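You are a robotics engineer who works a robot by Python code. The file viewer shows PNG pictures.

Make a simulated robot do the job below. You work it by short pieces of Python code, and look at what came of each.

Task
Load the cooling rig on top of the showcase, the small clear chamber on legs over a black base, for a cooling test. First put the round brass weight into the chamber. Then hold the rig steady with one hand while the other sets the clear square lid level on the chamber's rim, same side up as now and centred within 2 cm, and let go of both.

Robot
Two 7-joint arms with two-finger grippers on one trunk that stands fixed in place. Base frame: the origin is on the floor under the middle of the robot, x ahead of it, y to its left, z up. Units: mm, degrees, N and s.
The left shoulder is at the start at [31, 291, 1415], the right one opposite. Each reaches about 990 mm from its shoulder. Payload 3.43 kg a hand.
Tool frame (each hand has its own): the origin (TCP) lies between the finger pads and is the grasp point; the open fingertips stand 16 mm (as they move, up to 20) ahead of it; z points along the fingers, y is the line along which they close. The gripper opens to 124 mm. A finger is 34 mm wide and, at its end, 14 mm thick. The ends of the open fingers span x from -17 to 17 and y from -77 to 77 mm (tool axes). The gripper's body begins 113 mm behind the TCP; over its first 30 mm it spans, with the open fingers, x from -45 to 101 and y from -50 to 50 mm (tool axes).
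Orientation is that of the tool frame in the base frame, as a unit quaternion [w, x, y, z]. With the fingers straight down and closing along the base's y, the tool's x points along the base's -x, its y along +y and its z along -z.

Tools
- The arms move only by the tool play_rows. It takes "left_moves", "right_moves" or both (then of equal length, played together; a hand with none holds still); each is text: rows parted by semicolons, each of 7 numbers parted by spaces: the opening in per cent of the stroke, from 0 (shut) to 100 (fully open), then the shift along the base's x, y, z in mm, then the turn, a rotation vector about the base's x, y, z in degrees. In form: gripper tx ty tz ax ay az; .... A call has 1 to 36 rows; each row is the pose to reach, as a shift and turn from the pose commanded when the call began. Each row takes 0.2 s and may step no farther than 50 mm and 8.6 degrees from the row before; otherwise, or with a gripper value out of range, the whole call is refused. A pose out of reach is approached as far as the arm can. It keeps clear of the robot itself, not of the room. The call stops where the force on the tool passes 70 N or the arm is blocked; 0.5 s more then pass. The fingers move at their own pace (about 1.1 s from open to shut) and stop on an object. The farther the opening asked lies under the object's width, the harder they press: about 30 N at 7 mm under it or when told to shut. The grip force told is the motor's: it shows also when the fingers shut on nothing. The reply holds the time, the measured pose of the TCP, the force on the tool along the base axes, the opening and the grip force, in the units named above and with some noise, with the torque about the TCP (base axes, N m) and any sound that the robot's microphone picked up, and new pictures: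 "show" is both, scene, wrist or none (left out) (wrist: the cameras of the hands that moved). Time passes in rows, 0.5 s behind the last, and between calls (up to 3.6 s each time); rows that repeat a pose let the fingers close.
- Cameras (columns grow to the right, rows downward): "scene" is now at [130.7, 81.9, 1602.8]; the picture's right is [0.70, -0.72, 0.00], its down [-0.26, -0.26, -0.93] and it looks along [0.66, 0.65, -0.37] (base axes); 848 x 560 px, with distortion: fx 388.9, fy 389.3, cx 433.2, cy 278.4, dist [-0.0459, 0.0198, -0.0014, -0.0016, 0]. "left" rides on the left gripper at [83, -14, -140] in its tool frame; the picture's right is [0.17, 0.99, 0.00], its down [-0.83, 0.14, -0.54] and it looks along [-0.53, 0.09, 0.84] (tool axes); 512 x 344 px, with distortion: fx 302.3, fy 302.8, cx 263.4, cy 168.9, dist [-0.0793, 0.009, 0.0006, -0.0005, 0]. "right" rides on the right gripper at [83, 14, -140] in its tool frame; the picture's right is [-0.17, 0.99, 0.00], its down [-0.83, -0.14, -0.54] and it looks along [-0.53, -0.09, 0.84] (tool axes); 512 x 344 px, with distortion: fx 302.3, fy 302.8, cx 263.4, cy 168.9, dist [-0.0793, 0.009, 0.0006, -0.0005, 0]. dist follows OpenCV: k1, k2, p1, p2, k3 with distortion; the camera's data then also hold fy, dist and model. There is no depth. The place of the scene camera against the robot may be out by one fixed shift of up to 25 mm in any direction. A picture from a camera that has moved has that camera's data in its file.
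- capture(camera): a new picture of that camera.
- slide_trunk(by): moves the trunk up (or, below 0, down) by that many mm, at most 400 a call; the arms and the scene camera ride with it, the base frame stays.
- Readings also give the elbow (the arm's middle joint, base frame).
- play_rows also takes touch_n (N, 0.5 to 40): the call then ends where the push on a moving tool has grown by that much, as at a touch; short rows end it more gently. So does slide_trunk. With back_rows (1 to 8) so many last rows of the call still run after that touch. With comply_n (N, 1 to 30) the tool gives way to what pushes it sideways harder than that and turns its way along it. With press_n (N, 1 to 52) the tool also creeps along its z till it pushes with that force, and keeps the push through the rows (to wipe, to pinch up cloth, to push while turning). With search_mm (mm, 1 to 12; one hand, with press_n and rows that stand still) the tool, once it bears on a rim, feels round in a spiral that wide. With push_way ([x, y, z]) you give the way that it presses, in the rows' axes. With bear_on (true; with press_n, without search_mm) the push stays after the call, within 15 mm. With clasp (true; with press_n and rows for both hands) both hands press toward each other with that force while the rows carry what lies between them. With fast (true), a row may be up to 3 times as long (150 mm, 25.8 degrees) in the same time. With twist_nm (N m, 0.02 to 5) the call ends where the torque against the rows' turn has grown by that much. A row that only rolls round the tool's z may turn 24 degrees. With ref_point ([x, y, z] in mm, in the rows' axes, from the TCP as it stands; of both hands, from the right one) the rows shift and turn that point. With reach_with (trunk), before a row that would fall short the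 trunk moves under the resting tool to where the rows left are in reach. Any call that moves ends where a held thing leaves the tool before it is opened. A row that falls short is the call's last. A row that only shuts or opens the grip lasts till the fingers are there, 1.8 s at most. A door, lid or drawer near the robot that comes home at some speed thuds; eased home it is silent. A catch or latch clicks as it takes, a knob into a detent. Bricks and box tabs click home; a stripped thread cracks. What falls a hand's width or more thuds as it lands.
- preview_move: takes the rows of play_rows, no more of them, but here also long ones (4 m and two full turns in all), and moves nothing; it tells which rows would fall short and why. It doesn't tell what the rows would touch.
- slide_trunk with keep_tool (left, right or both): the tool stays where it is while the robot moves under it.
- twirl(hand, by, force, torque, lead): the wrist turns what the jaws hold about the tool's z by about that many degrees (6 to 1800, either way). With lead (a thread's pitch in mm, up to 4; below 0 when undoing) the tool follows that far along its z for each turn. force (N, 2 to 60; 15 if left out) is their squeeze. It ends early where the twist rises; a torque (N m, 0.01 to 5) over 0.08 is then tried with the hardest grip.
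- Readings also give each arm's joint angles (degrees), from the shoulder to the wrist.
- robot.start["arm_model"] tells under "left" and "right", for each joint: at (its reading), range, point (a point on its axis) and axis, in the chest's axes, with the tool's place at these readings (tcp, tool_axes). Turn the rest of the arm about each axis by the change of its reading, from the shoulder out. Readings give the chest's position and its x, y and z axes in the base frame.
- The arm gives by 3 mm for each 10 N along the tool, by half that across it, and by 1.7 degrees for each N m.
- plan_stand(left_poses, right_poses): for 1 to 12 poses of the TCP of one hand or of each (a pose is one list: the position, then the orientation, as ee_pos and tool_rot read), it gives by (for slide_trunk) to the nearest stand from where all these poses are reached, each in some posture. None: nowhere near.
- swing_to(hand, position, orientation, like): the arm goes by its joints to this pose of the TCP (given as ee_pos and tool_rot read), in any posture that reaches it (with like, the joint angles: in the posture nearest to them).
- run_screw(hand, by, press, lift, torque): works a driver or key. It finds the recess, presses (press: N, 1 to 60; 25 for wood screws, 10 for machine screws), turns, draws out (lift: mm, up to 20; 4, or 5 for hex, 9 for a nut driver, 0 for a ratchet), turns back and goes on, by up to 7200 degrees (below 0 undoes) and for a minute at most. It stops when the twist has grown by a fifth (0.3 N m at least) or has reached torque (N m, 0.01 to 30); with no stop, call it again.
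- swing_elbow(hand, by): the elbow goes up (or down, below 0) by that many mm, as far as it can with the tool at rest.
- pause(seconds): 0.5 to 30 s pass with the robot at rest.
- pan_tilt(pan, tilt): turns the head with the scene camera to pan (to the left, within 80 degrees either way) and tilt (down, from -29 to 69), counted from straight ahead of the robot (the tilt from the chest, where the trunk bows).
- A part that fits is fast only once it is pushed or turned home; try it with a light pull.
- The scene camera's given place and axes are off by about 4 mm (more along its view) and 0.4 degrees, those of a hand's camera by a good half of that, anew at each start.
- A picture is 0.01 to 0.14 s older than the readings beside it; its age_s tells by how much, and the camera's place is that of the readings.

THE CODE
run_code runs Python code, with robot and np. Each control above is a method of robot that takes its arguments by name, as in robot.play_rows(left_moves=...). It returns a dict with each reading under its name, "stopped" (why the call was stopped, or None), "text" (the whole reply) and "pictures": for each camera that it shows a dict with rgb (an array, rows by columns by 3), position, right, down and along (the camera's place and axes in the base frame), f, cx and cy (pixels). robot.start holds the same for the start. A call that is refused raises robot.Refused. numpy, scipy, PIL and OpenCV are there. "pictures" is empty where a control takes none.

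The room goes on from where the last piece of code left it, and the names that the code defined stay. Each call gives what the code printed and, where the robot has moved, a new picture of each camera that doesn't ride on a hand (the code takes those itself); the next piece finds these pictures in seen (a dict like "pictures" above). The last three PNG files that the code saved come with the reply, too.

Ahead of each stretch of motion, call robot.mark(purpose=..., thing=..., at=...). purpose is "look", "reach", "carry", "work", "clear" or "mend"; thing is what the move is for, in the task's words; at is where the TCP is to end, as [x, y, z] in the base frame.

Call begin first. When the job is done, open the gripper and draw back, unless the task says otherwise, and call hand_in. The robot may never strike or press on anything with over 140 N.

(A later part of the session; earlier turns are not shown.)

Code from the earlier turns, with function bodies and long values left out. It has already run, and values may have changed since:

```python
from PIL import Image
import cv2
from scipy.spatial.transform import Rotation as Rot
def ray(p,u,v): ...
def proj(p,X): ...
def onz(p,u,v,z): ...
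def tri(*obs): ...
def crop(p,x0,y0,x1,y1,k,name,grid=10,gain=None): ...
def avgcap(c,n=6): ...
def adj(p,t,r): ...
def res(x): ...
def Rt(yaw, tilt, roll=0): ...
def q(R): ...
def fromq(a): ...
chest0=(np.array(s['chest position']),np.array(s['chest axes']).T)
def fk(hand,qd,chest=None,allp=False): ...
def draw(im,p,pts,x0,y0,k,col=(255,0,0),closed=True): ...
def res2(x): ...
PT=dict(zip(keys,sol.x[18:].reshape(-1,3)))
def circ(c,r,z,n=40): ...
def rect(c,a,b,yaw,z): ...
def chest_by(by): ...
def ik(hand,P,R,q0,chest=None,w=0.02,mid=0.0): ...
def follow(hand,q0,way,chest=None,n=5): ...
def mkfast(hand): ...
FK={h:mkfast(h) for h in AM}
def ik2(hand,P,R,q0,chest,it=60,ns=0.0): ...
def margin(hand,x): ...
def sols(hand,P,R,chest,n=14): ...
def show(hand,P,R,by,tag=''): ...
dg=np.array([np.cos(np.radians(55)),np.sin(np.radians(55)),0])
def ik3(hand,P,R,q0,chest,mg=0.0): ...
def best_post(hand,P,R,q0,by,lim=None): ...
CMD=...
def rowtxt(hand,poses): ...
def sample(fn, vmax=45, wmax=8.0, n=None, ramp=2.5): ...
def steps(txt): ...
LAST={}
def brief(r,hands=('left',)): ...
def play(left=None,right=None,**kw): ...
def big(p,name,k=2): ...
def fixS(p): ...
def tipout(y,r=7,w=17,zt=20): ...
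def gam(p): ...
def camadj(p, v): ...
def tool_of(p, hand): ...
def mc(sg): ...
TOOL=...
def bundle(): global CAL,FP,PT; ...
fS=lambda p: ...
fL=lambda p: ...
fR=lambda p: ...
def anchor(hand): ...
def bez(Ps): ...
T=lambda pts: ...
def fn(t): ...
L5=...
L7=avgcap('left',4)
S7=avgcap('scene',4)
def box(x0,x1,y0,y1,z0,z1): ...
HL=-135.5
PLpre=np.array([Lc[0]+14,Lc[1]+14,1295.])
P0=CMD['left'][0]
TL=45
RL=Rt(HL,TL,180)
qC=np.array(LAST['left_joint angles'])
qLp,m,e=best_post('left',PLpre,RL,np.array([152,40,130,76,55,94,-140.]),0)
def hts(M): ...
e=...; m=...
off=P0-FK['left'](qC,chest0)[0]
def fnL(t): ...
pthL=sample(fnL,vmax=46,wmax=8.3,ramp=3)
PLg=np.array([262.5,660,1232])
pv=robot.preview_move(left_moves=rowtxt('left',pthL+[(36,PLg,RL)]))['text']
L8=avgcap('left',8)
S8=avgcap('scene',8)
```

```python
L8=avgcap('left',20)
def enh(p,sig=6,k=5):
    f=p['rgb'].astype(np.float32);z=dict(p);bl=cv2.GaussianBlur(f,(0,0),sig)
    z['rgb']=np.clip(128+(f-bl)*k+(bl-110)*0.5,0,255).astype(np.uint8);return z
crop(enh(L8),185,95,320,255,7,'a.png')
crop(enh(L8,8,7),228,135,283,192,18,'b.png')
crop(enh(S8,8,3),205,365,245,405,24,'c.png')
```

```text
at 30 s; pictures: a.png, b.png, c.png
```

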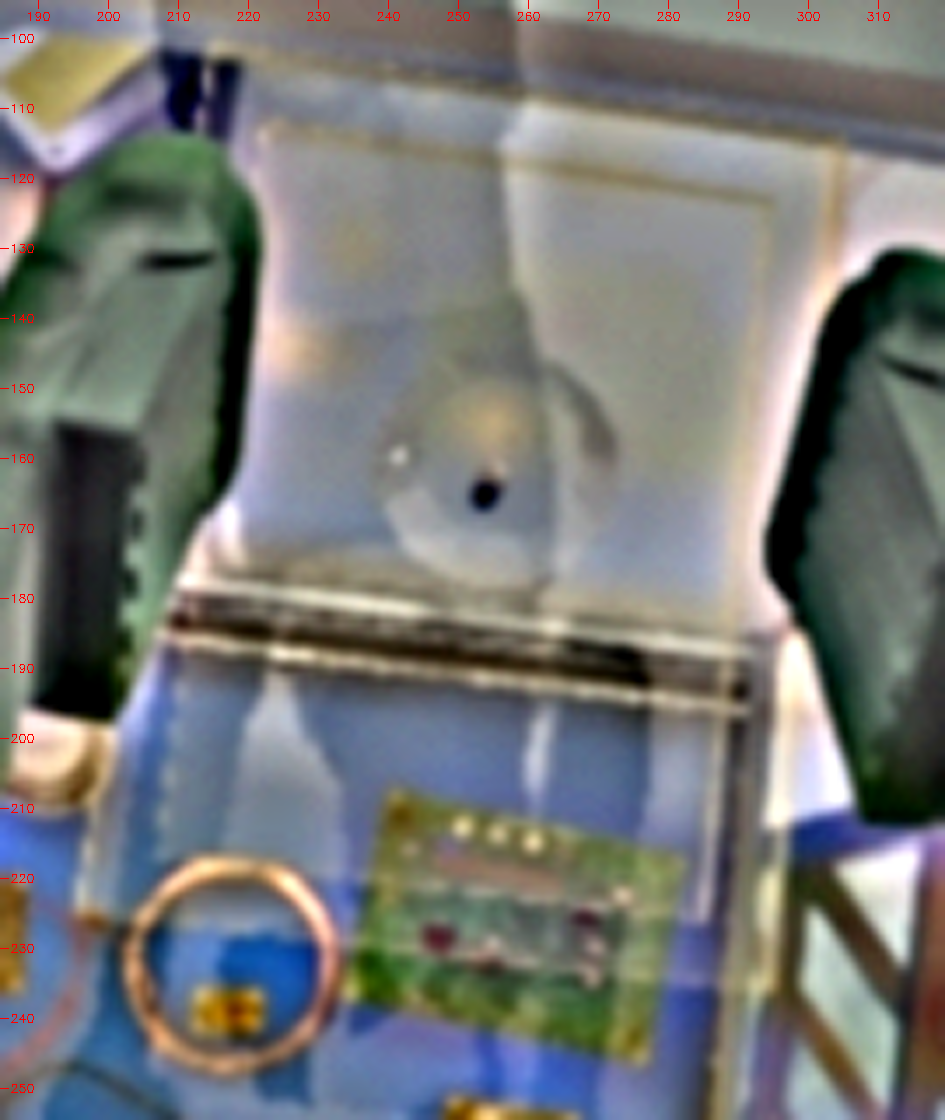

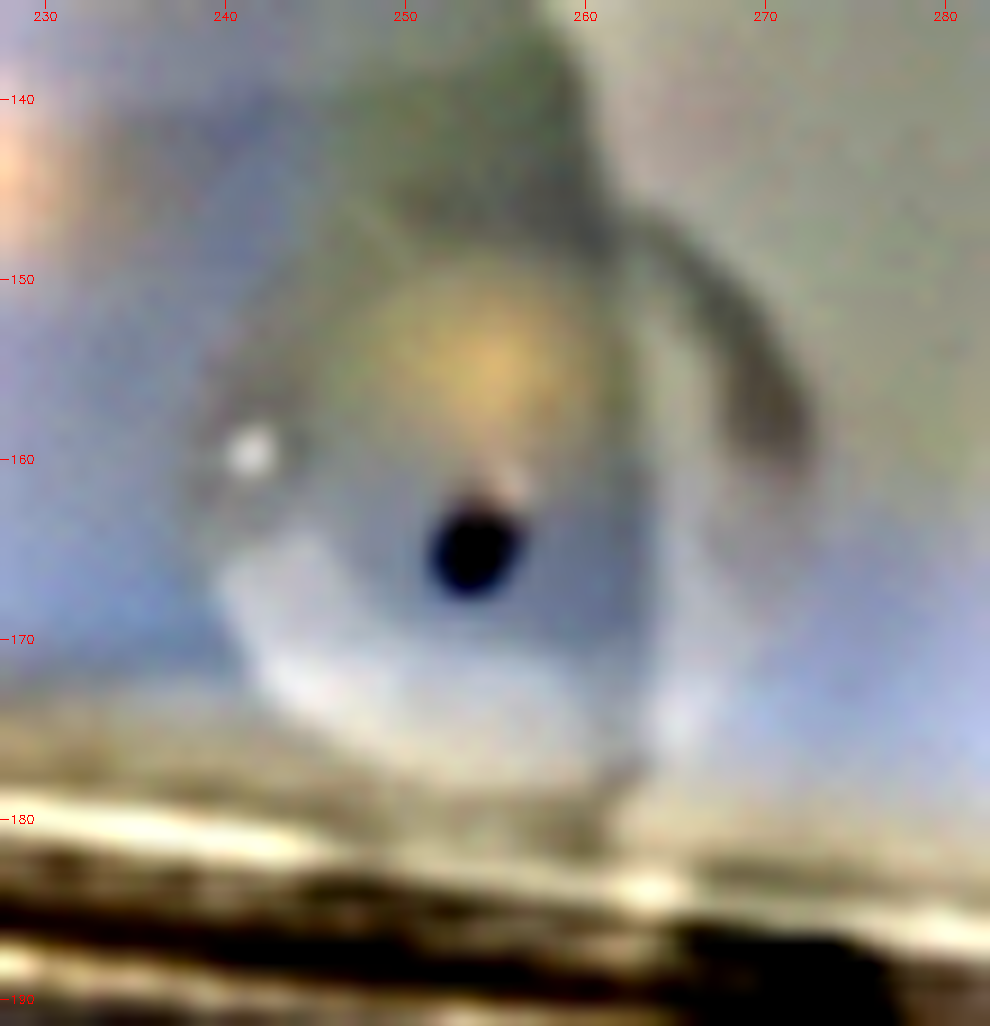

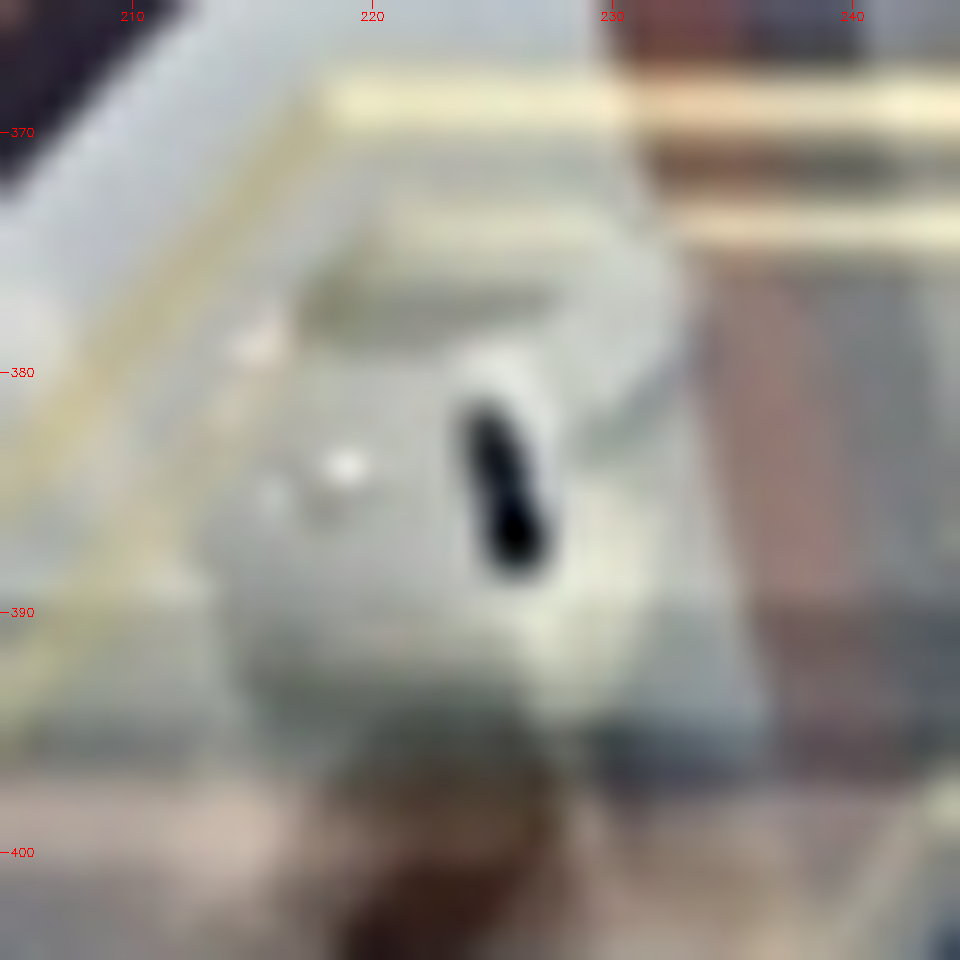

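```python
cs,cl=fS(S8),fL(L8)
prs=[((180.7,410.3),(305.5,115.3)),((236.8,411.2),(213,101)),((265.7,367.8),(195.5,225.3)),((218,367.5),(294.8,236))]
Q=[tri((cs,*a),(cl,*b_)) for a,b_ in prs]
for x in Q:print(x)
zl=np.mean([x[0][2] for x in Q]);Q=np.array([onz(cl,*b_,zl) for a,b_ in prs]);print(zl,Q.mean(0),[np.linalg.norm(Q[i]-Q[(i+1)%4]).round(1) for i in range(4)],[np.degrees(np.arctan2(*(Q[(i+1)%4]-Q[i])[1::-1])).round(1) for i in range(4)])
K_=tri((cs,224.2,379.3),(cl,255.2,161.5));print('knob',K_,np.linalg.norm(onz(cl,237.7,161,K_[0][2])-onz(cl,272.7,162,K_[0][2])))
print('screw low',tri((cs,226,388),(cl,253.6,165.7)))
Pl=np.array([onz(cl,*o,zl-5) for o in [(221.5,112.5),(294.3,123.5),(285,226)]]);print('plug',np.linalg.norm(Pl[0]-Pl[1]),np.linalg.norm(Pl[1]-Pl[2]))
a,b_=TOOL['L8']
im=crop(enh(S8,8,2),170,300,280,425,9,'a.png')
for sy in (1,-1):draw(im,cs,a+b_.apply(tipout(sy*29.5,zt=19)),170,300,9)
draw(im,cs,Q,170,300,9);draw(im,cs,circ(K_[0],13,K_[0][2]),170,300,9,(0,0,255))
Image.fromarray(im).save('a.png')
```

```text
(array([ 196.2,  655.9, 1208.1]), [0.29401290475745784, 0.2940129047575052])
(array([ 253.4,  597.4, 1208.3]), [0.20331669973283892, 0.20331669973287472])
(array([ 328. ,  673.2, 1208.3]), [0.13031489013497224, 0.13031489013500241])
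(array([ 271.1,  729.7, 1208.4]), [0.0092235521508105, 0.009223552150830108])
1208.2592753208282 [ 262.1  664.1 1208.3] [np.float64(82.2), np.float64(106.1), np.float64(80.1), np.float64(105.3)] [np.float64(-45.5), np.float64(45.6), np.float64(135.1), np.float64(-135.5)]
knob (array([ 261.5,  663.6, 1224. ]), [0.10696486541053557, 0.1069648654104551]) 27.59478897039371
screw low (array([ 261.2,  663.6, 1208. ]), [0.028326121590518543, 0.02832612159054102])
plug 65.32704998408234 90.67509126577364
at 30 s; pictures: a.png
```

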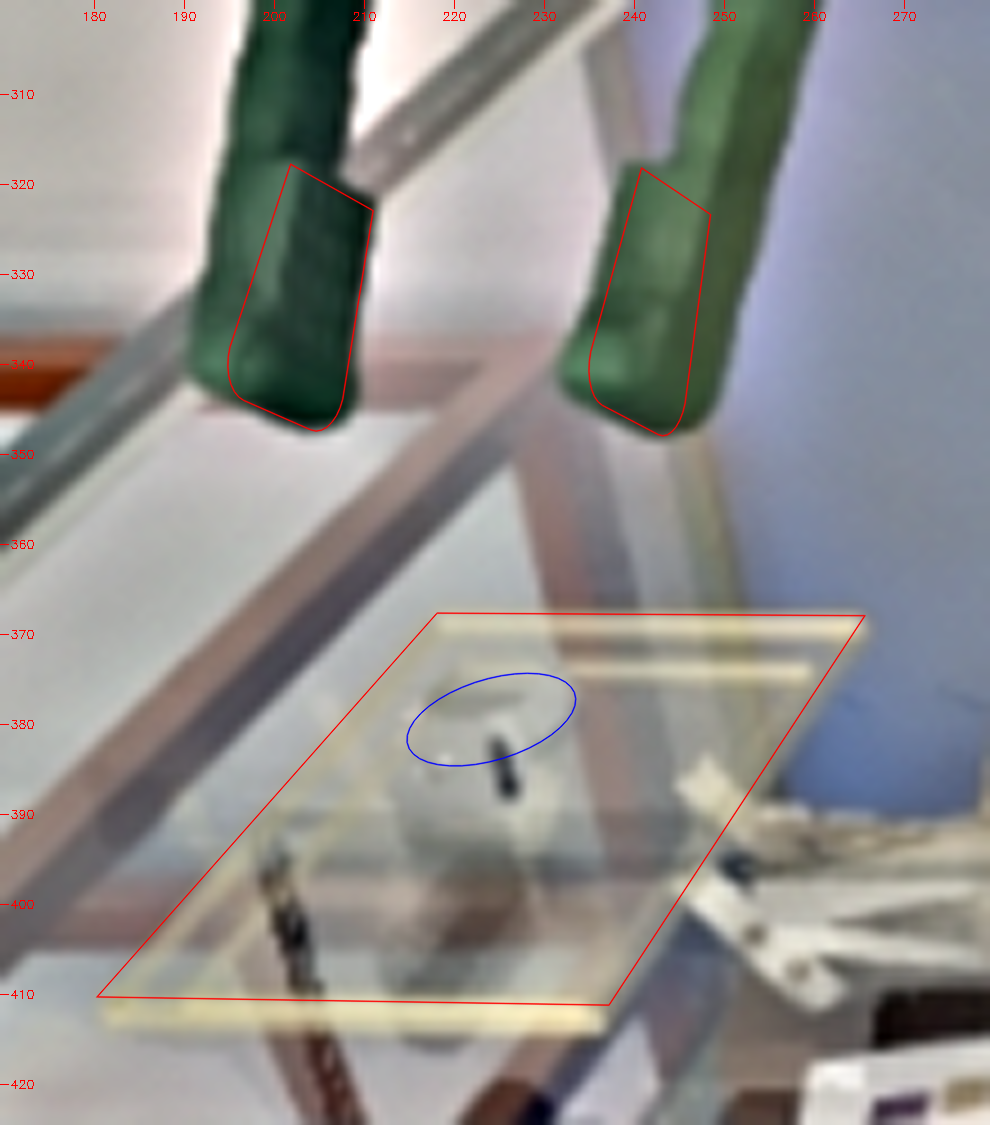

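```python
anchor('left');P0=CMD['left'][0]
HL=-135.2;RL=Rt(HL,TL,180)
PLg=np.array([261.7,663.8,1224.5])-RL.apply([-7,0,6.5]);print(PLg)
robot.mark(purpose='reach',thing='clear square lid',at=[float(v) for v in PLg])
b=bez([P0,PLg+[0,0,30],PLg])
r=play(left=sample(lambda t:(36,b(t),RL),vmax=16))
L9=avgcap('left',10);S9=avgcap('scene',6)
TOOL['L9']=(np.array(LAST['left_ee_pos']),fromq(LAST['left_tool_rot']))
im=crop(enh(L9,6,4),165,65,345,275,5,'a.png')
a,b_=TOOL['L9'];draw(im,fL(L9),circ(a+b_.apply([-7,0,6.5]),13.8,1224),165,65,5);draw(im,fL(L9),Q,165,65,5);Image.fromarray(im).save('a.png')
crop(enh(S9,8,2),170,330,280,425,9,'b.png')
```

```text
[ 261.4  663.6 1234. ]
left err [-0.1  0.5  0.4] [0.1 0.1 0.1]
stopped None clock 31.2 chest [10.8, 0.7, 1421.2]
left ee_pos=[261.3, 664.1, 1234.4] wrist_force=[-0.1, 0.1, 0.0] moment=[-0.02, -0.01, 0.01] finger_gap=44.9 finger_force=0.0 joint angles=[151.6, 43.1, 131.6, 73.4, 54.8, 95.2, -143.0] elbow=[220.0, 571.7, 1595.8]
["left joints allow a turn about the tool's z of: [60.0, -360.0]"]
at 31 s; pictures: scene, a.png, b.png
```

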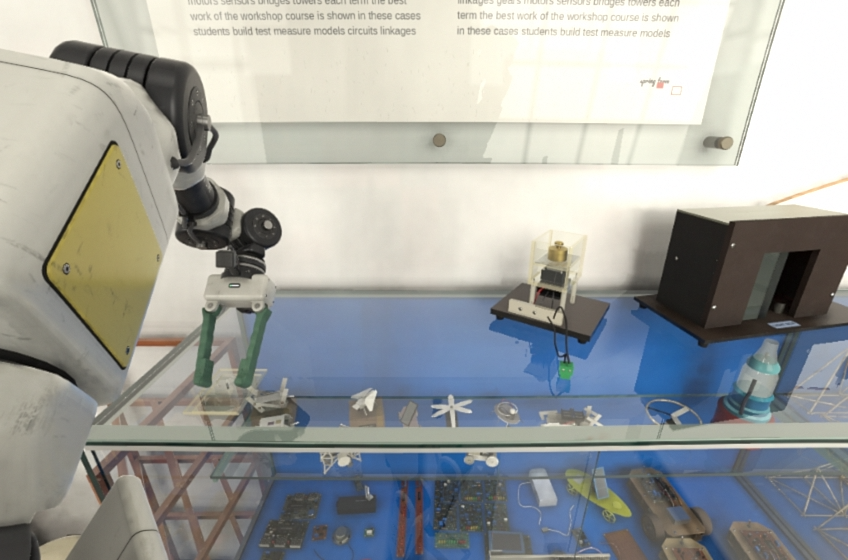

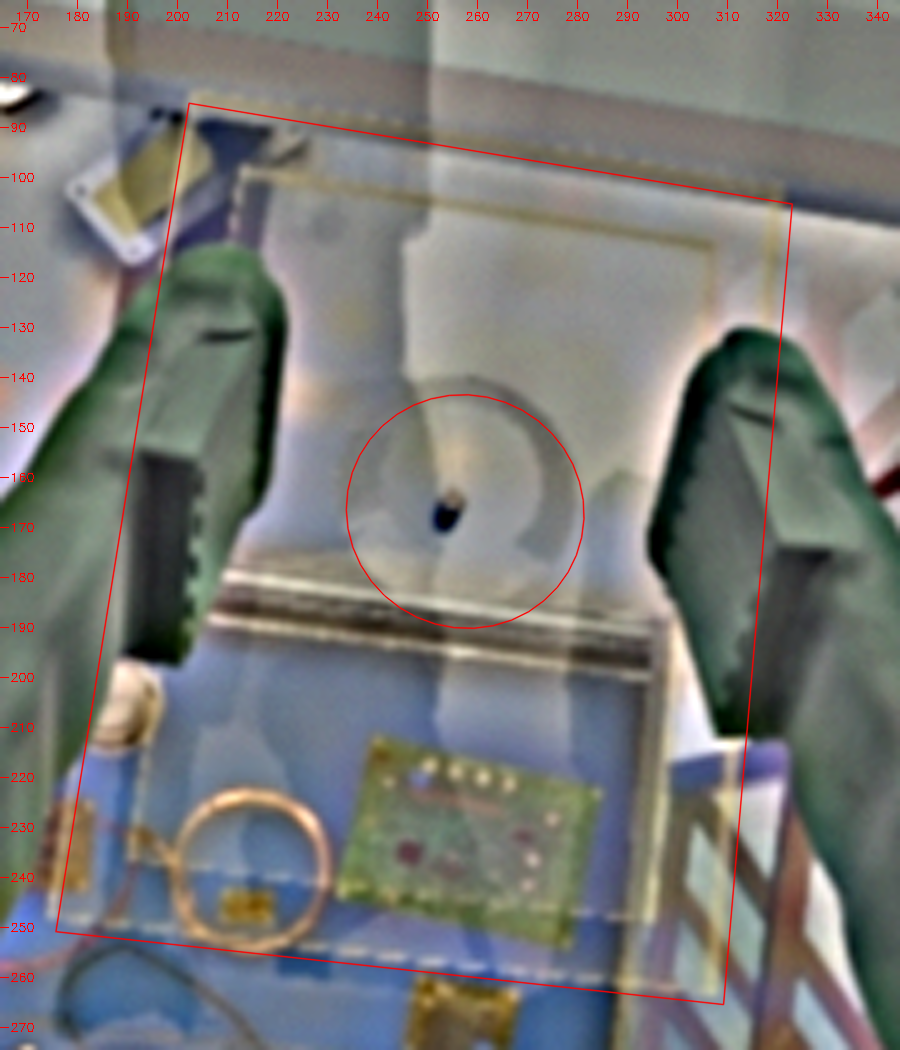

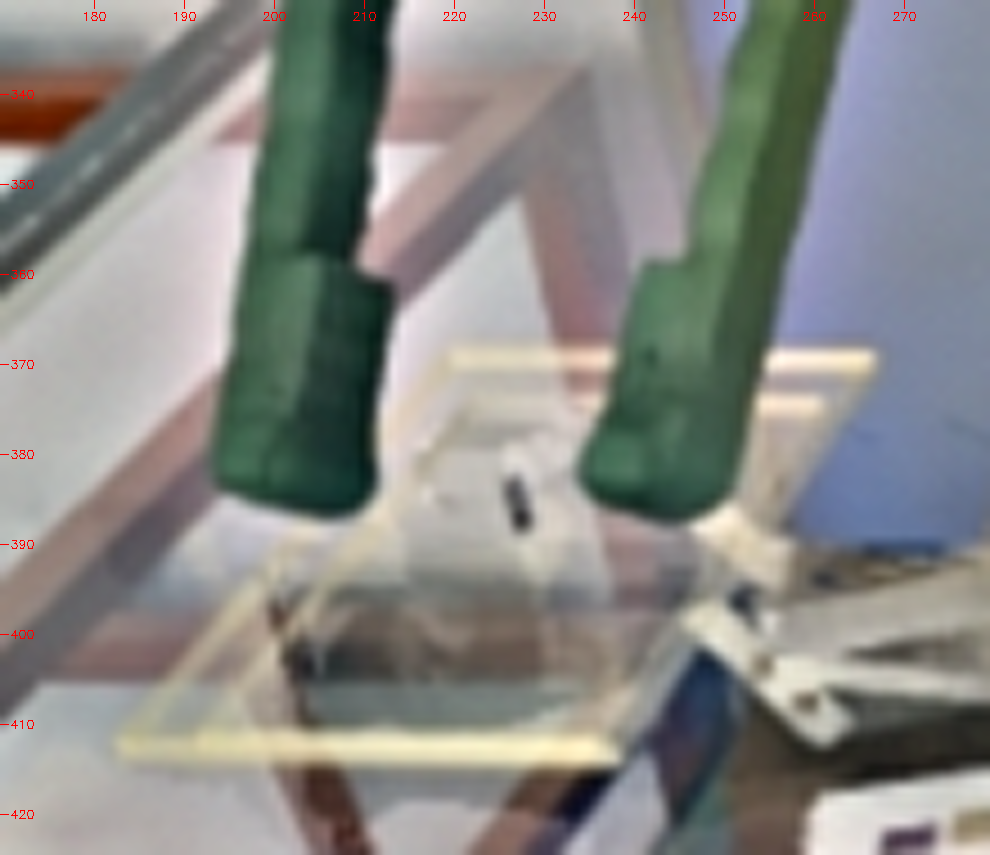

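```python
hv=np.array([np.cos(np.radians(HL)),np.sin(np.radians(HL)),0])
PLg=CMD['left'][0]+1.5*hv-0.8*RL.apply([0,1,0])+[0,0,-0.5]
r=play(left=[(31,PLg,RL),(25,PLg,RL),(19,PLg,RL),(13,PLg,RL)])
L10=avgcap('left',12);S10=avgcap('scene',6)
TOOL['L10']=(np.array(LAST['left_ee_pos']),fromq(LAST['left_tool_rot']))
crop(enh(L10,6,4),165,65,345,275,5,'a.png')
crop(enh(S10,8,2),170,330,280,425,9,'b.png')
```

```text
left err [0.4 2.  0.7] [-0.  -0.1  0.2]
stopped None clock 32.7 chest [10.8, 0.5, 1421.2]
left ee_pos=[261.3, 663.9, 1234.2] wrist_force=[0.2, -0.1, -0.2] moment=[-0.02, -0.02, 0.0] finger_gap=25.3 finger_force=27.6 joint angles=[151.5, 42.9, 131.4, 73.7, 55.1, 94.8, -143.0] elbow=[223.2, 571.9, 1596.0]
["left joints allow a turn about the tool's z of: [60.0, -360.0]"]
at 33 s; pictures: scene, a.png, b.png
```

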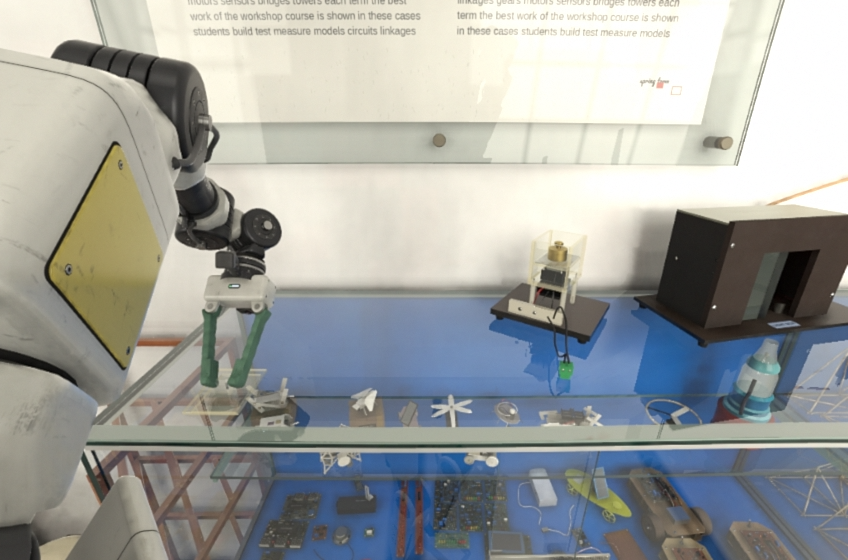

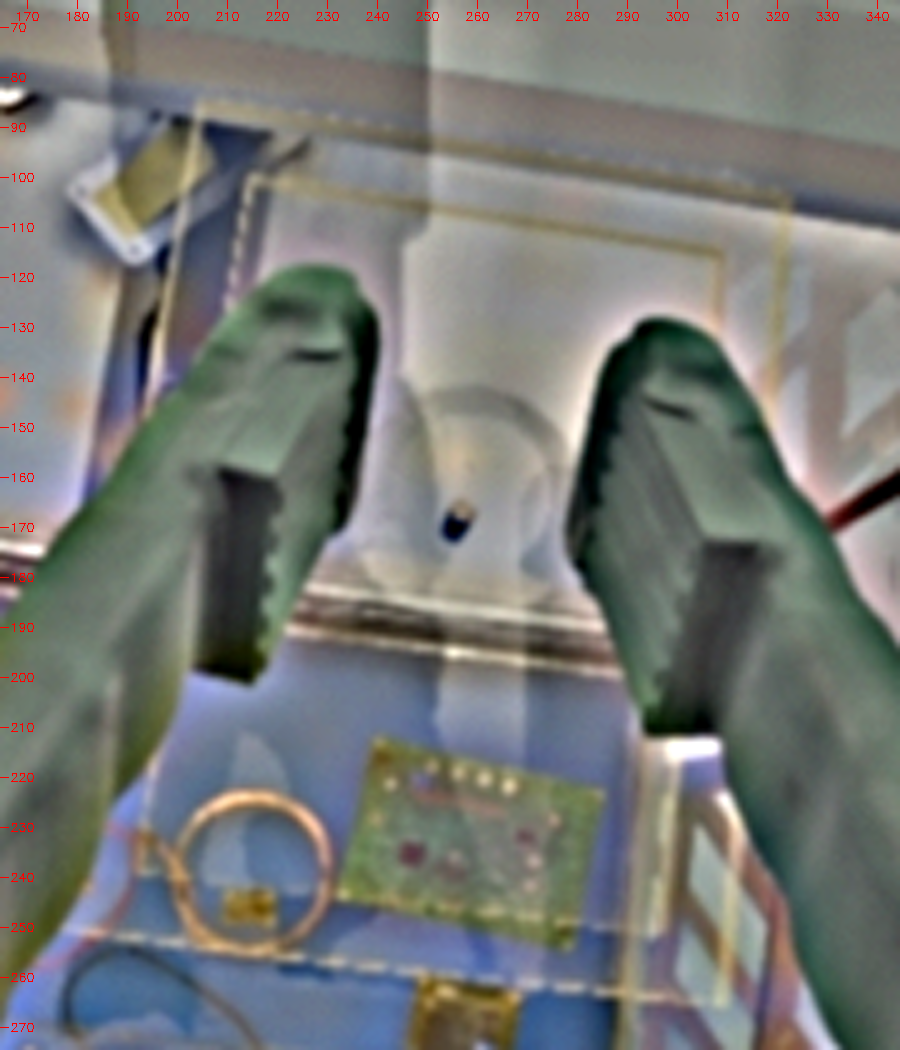

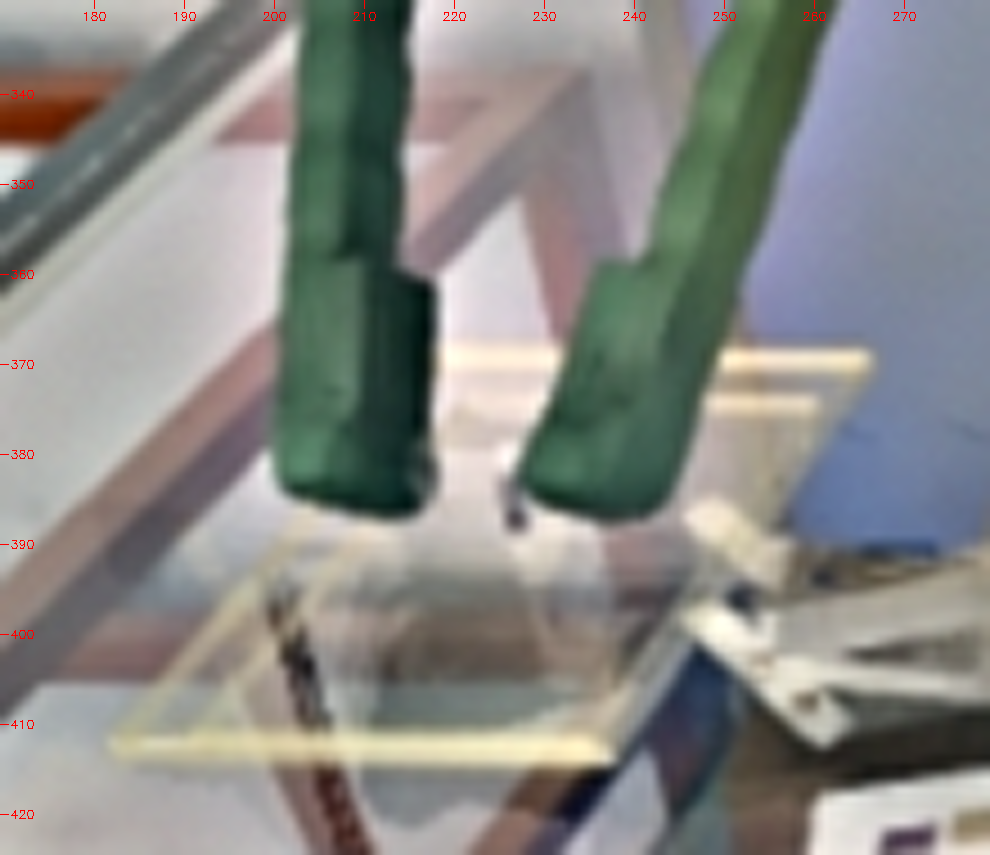

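```python
P0=CMD['left'][0];Pwait=np.array([715,430,1420.]);HWt=-6
cor=np.r_[PT['baseFR'][:2],1225.];print(cor)
TR=80.5;HR=47;RR=Rt(HR,TR,180)
PR=cor+18*dg+[0,0,7]-RR.apply([-11,0,10.5]);print('press TCP',PR)
PRpre=PR-22*np.array([np.cos(np.radians(HR)),np.sin(np.radians(HR)),0])+[0,0,100+30]
qRp,m,e=best_post('right',PRpre,RR,np.array([105,-20,-95,38,0,-5,-90.]),0);print(PRpre,qRp,m,e)
qR=np.array(LAST['right_joint angles']);print(qR,LAST['right_ee_pos'])
offR=CMD['right'][0]-FK['right'](qR,chest0)[0]
def fnR(t):
    p,M,_,_=FK['right'](qR+(qRp-qR)*t,chest0);p=p+(1-t)*offR
    st=CMD['right'][0]+(PRpre-CMD['right'][0])*t
    return (100*(1-min(1,1.3*t)),0.5*p+0.5*st,Rot.from_matrix(M))
for t in np.linspace(0,1,7):print(fnR(t)[1],hts(fnR(t)[2].as_matrix()))
pR=sample(fnR,vmax=45,wmax=8,ramp=3);print(len(pR),robot.preview_move(right_moves=rowtxt('right',pR))['text'])
for dip in (6,10,14):
    bb=bez([P0,P0+[0,0,70],[430,480,1270],[570,440,1390],Pwait])
    fnC=lambda t:(13,bb(t),Rt(HL+(HWt-HL)*(t**1.2),TL-dip*np.sin(np.pi*t**0.8)**2,180))
    pL=sample(fnC,vmax=35,wmax=7,ramp=3.5);print(dip,len(pL),robot.preview_move(left_moves=rowtxt('left',pL))['text'][:200])
```

```text
[ 780.9  326.3 1225. ]
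press TCP [ 785.4  334.8 1244.6]
[ 770.4  318.7 1374.6] [104.8 -19.  -89.1  37.6 -10.9  -9.5 -88.1] 4.0 0.0
[ 166.8   -3.  -119.7   59.9   59.3  115.2  -65.4] [354.4, 25.2, 1629.1]
[ 354.3   24.4 1629.4] [135.    0.2 -44.9]
[ 382.7  106.3 1599.1] [133.1  29.  -42.1]
[ 431.   182.7 1585.2] [124.7  55.6 -39.5]
[ 505.4  245.9 1570. ] [111.5  77.5 -32.7]
[ 599.2  290.4 1535. ] [ 92.1  90.8 -21.1]
[ 694.6  314.  1469. ] [68.9 91.6 -7.8]
[ 770.4  318.7 1374.6] [47.  80.5  0. ]
24 every row is in reach
6 22 every row is in reach
10 22 every row is in reach
14 23 every row is in reach
at 33 s; pictures: scene
```

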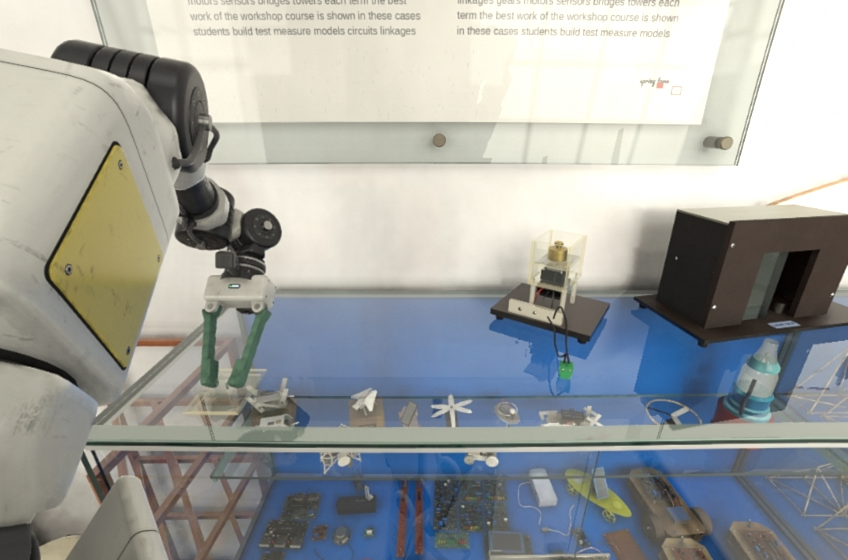

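```python
dip=8
pL=sample(fnC,vmax=35,wmax=7,ramp=3.5);print(steps(rowtxt('left',pL)),[p[1].round().tolist() for p in pL[:5]])
pv=robot.preview_move(left_moves=rowtxt('left',pL))['text'];print(pv)
if pv.startswith('every'):
    robot.mark(purpose='carry',thing='clear square lid',at=[float(v) for v in Pwait])
    r=play(left=pL)
    L11=avgcap('left',10);S11=avgcap('scene',6)
    TOOL['L11']=(np.array(LAST['left_ee_pos']),fromq(LAST['left_tool_rot']))
    big(L11,'a.png');crop(S11,470,160,620,350,6,'b.png');crop(enh(L11,6,3),165,30,345,275,5,'c.png')
```

```text
(22, np.float64(33.7), np.float64(6.9)) [[262.0, 661.0, 1240.0], [265.0, 658.0, 1250.0], [275.0, 648.0, 1260.0], [291.0, 632.0, 1270.0], [310.0, 614.0, 1278.0]]
every row is in reach
left err [0.8 0.6 0.5] [-0.4 -0.1 -0.1]
stopped None clock 37.7 chest [12.3, 0.6, 1420.0]
left ee_pos=[715.8, 430.6, 1420.5] wrist_force=[0.5, 0.3, -0.3] moment=[0.01, 0.0, 0.04] finger_gap=25.3 finger_force=27.7 joint angles=[159.9, -2.1, 143.3, 88.3, 41.9, 12.3, 0.2] elbow=[267.0, 298.3, 1717.9]
["left joints allow a turn about the tool's z of: [0.0, -170.0]"]
at 38 s; pictures: scene, a.png, b.png, c.png
```

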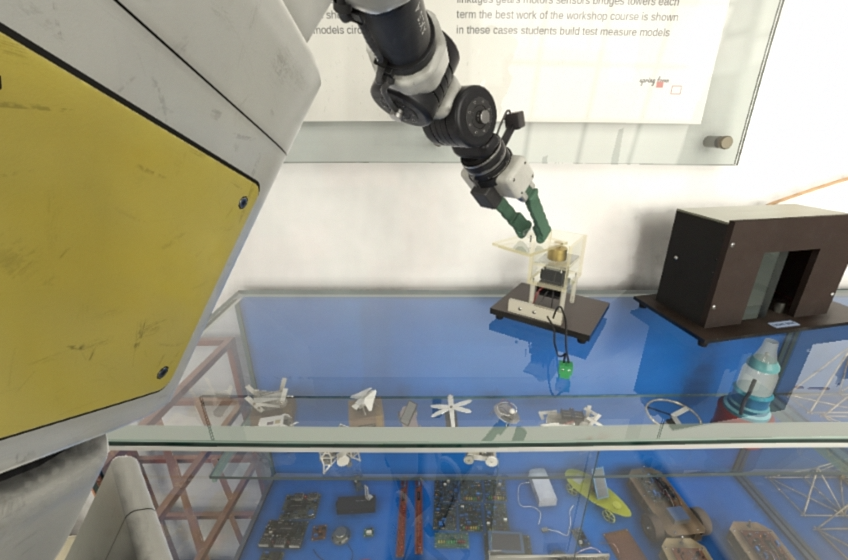

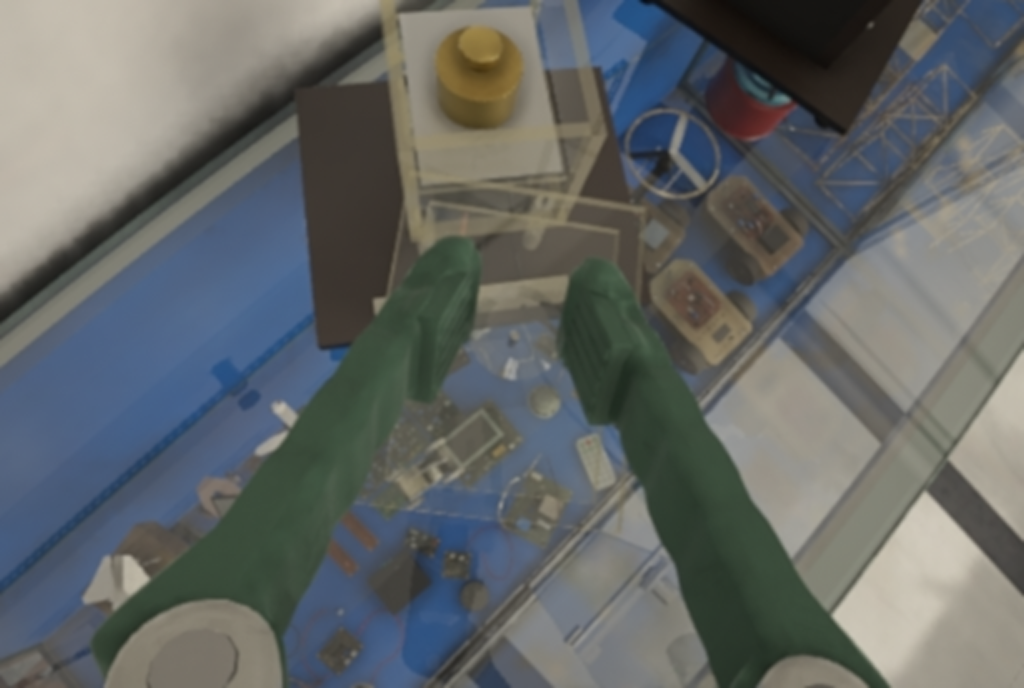

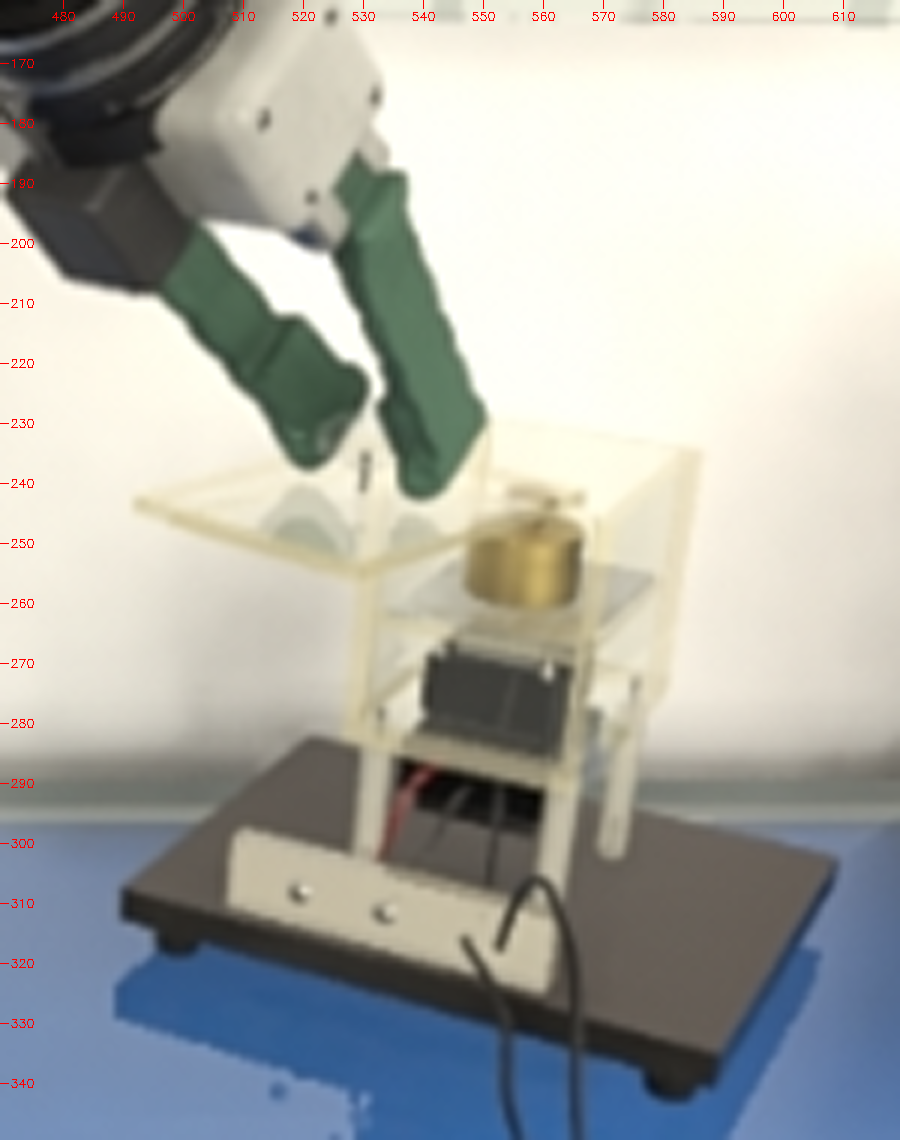

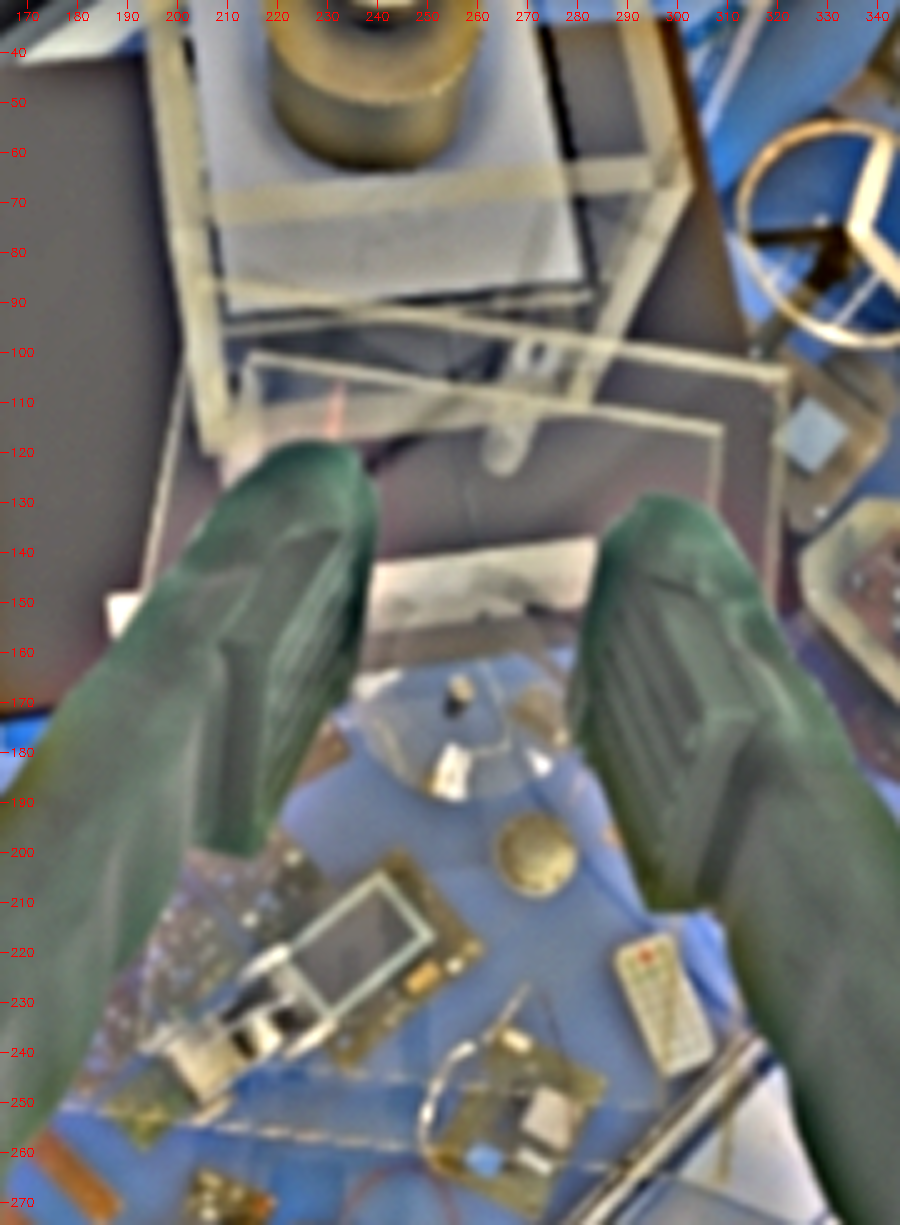

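```python
def intool(p,tl):
    a,b_=tl;z=dict(p);z['position']=b_.inv().apply(p['position']-a)
    for k in('right','down','along'):z[k]=b_.inv().apply(p[k])
    return z
c7=intool(fS(S7),TOOL['L7']);c11=intool(fS(S11),TOOL['L11'])
print('box corner',tri((c7,550.3,190),(c11,495.5,208.5)),tri((c7,533,188.7),(c11,480.5,206)))
def fnR(t):
    p,M,_,_=FK['right'](qR+(qRp-qR)*t,chest0);p=p+(1-t)*offR
    st=CMD['right'][0]+(PRpre-CMD['right'][0])*t
    return (100*(1-min(1,1.3*t)),mix*p+(1-mix)*st,Rot.from_matrix(M))
for mix in (0.25,0.12,0):
    pR=sample(fnR,vmax=45,wmax=8,ramp=3);print(mix,len(pR),robot.preview_move(right_moves=rowtxt('right',pR))['text'])
ql=np.array(LAST['left_joint angles']);print(FK['left'](ql,chest0)[3][3:6])
print(best_post('left',Pwait,Rt(HWt,TL,180),ql,-100))
print('corner',onz(fS(S11),589.7,335.3,1225),onz(fL(L7),321.5,251.5,1225),onz(fL(L5),313.8,266.5,1225))
```

```text
box corner (array([ -43.1,   16.6, -114.1]), [0.008214380225059334, 0.008214380225104049]) (array([ -44.8,  -11.9, -115.2]), [0.06009588051948174, 0.06009588051954556])
0.25 24 every row is in reach
0.12 24 every row is in reach
0 24 every row is in reach
[[ 266.2  295.6 1721. ]
 [ 474.3  457.7 1637.3]
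 [ 541.6  450.4 1594.1]]
(array([156.1,  -9.1, 120.4,  75.3,  67.4,  12.7,  19.1]), np.float64(13.9), np.float64(0.0))
corner [ 784.7  326.3 1225. ] [ 782.2  324.3 1225. ] [ 780.5  326.3 1225. ]
at 38 s; pictures: scene
```

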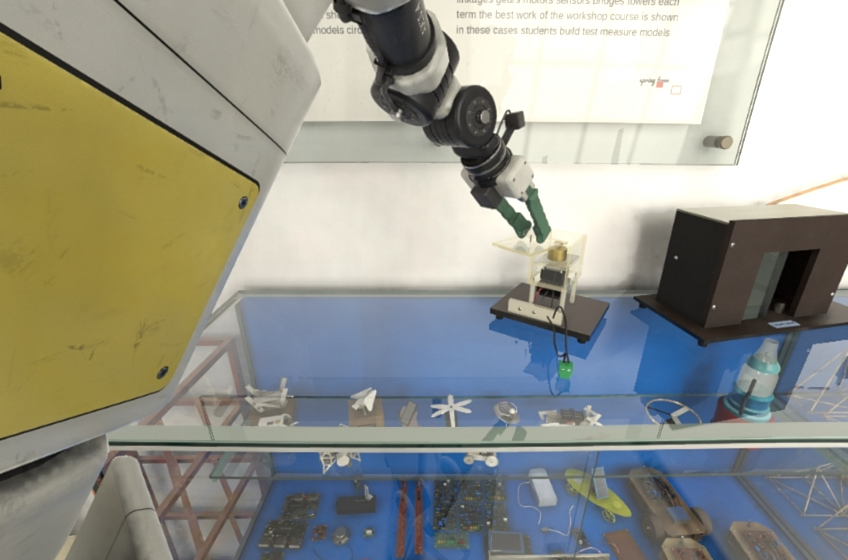

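```python
cor=np.array([781.7,325.6,1225.]);dg=np.array([np.cos(np.radians(55.2)),np.sin(np.radians(55.2)),0])
TR=79.5;HR=54;RR=Rt(HR,TR,180)
PR=cor+7*dg+[0,0,-2]-RR.apply([-11,0,10.5]);print('hold TCP',PR)
print([ (d,round(ik3('right',PR+d*dg,RR,[100,-22,-90,29,0,-5,-90],chest_by(-100))[1],1),robot.plan_stand(right_poses=[list(PR+d*dg)+q(RR)])['by']) for d in (-4,0,4,8)])
PRpre=PR-25*dg+[0,0,125]
qRp,m,e=best_post('right',PRpre,RR,np.array([105,-20,-95,38,0,-5,-90.]),0);print(PRpre,qRp,m,e)
def fnR(t):
    p,M,_,_=FK['right'](qR+(qRp-qR)*t,chest0);p=p+(1-t)*offR
    st=CMD['right'][0]+(PRpre-CMD['right'][0])*t
    return (100-72*min(1,1.3*t),0.1*p+0.9*st,Rot.from_matrix(M))
pR=sample(fnR,vmax=45,wmax=8,ramp=3);pv=robot.preview_move(right_moves=rowtxt('right',pR))['text'];print(len(pR),pv)
if pv.startswith('every'):
    robot.mark(purpose='reach',thing='cooling rig',at=[float(v) for v in PR])
    r=play(right=pR);brief(r)
    R12=avgcap('right',6);TOOL['R12']=(np.array(LAST['right_ee_pos']),fromq(LAST['right_tool_rot']));big(R12,'a.png')
    S12=avgcap('scene',6)
```

```text
hold TCP [ 780.8  324.6 1235.7]
[(-4, np.float64(0.0), -100.0), (0, np.float64(0.5), -100.0), (4, np.float64(0.0), None), (8, np.float64(3.5), None)]
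[ 766.5  304.1 1360.7] [104.7 -15.  -91.4  39.7 -10.2  -0.4 -88.1] 8.0 0.0
23 every row is in reach
right err [ 0.2  0.6 -1. ] [-0.4  0.   0.2]
stopped None clock 43.9 chest [13.2, -0.9, 1419.4]
right ee_pos=[766.7, 304.7, 1359.7] wrist_force=[0.5, 0.2, 0.5] moment=[0.02, 0.0, -0.02] finger_gap=35.6 finger_force=0.1 joint angles=[104.0, -15.0, -89.3, 39.8, -11.4, -0.7, -90.3] elbow=[391.1, -164.1, 1417.8]
["right joints allow a turn about the tool's z of: [80.0, 0.0]"]
stopped None clock 43.9 chest [13.2, -0.9, 1419.4]
left ee_pos=[715.4, 430.7, 1420.1] wrist_force=[-0.7, -0.4, -0.1] moment=[0.0, 0.01, 0.0] finger_gap=25.3 finger_force=27.4 joint angles=[159.7, -2.1, 143.3, 88.3, 42.0, 12.2, 0.1] elbow=[267.0, 298.3, 1717.9]
at 44 s; pictures: scene, a.png
```

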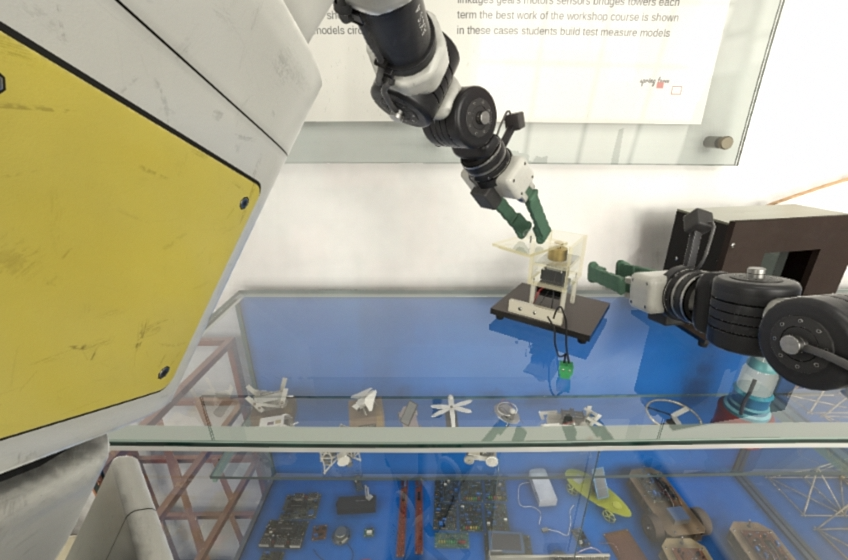

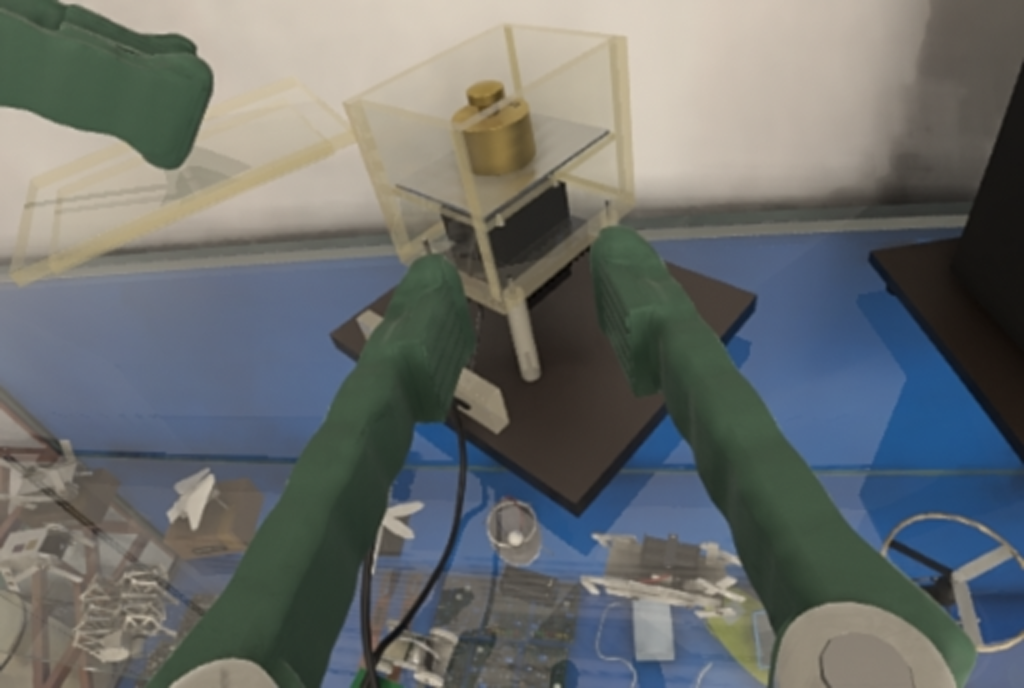

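```python
crop(gam(R12),255,215,325,270,14,'a.png')
crop(R12,160,0,330,200,5,'b.png')
cr,cs=fR(R12),fS(S12)
print('corner',tri((cr,288.3,251.5),(cs,589.5,335.3),(fL(L5),313.8,266.5)),onz(cr,288.3,251.5,1225))
wr=[(228,205),(231.5,220),(231.5,240),(228,262),(221,283),(209,303),(196,319)]
ws=[(553,317),(555,311),(559,306),(562,309),(565,320),(565.5,330),(565.5,340),(566,350),(568,360)]
wsd=np.array([np.interp(np.linspace(0,8,80),range(9),np.array(ws)[:,i]) for i in (0,1)]).T
lat=np.array([-dg[1],dg[0],0])
for o in wr:
    cand=sorted([tri((cr,*o),(cs,*w)) for w in wsd],key=lambda x:x[1][0])[0]
    print(o,cand[0],'along',((cand[0]-cor)@dg).round(),'lat',((cand[0]-cor)@lat).round(),round(cand[1][0],1))
```

```text
corner (array([ 782.6,  326. , 1226.4]), [2.279675411463786, 0.31877343044706774, 2.0373312299096344]) [ 785.1  325.8 1225. ]
(228, 205) [ 769.1  395.5 1245.2] along 50.0 lat 50.0 0.1
(231.5, 220) [ 758.9  368.8 1256.7] along 22.0 lat 43.0 0.3
(231.5, 240) [ 749.5  360.  1244.2] along 10.0 lat 46.0 0.4
(228, 262) [ 736.6  351.3 1232. ] along -5.0 lat 52.0 0.3
(221, 283) [ 721.4  342.3 1225.7] along -21.0 lat 59.0 0.2
(209, 303) [ 704.   333.1 1227.1] along -38.0 lat 68.0 0.1
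(196, 319) [ 689.3  325.7 1233. ] along -53.0 lat 76.0 0.1
at 44 s; pictures: a.png, b.png
```

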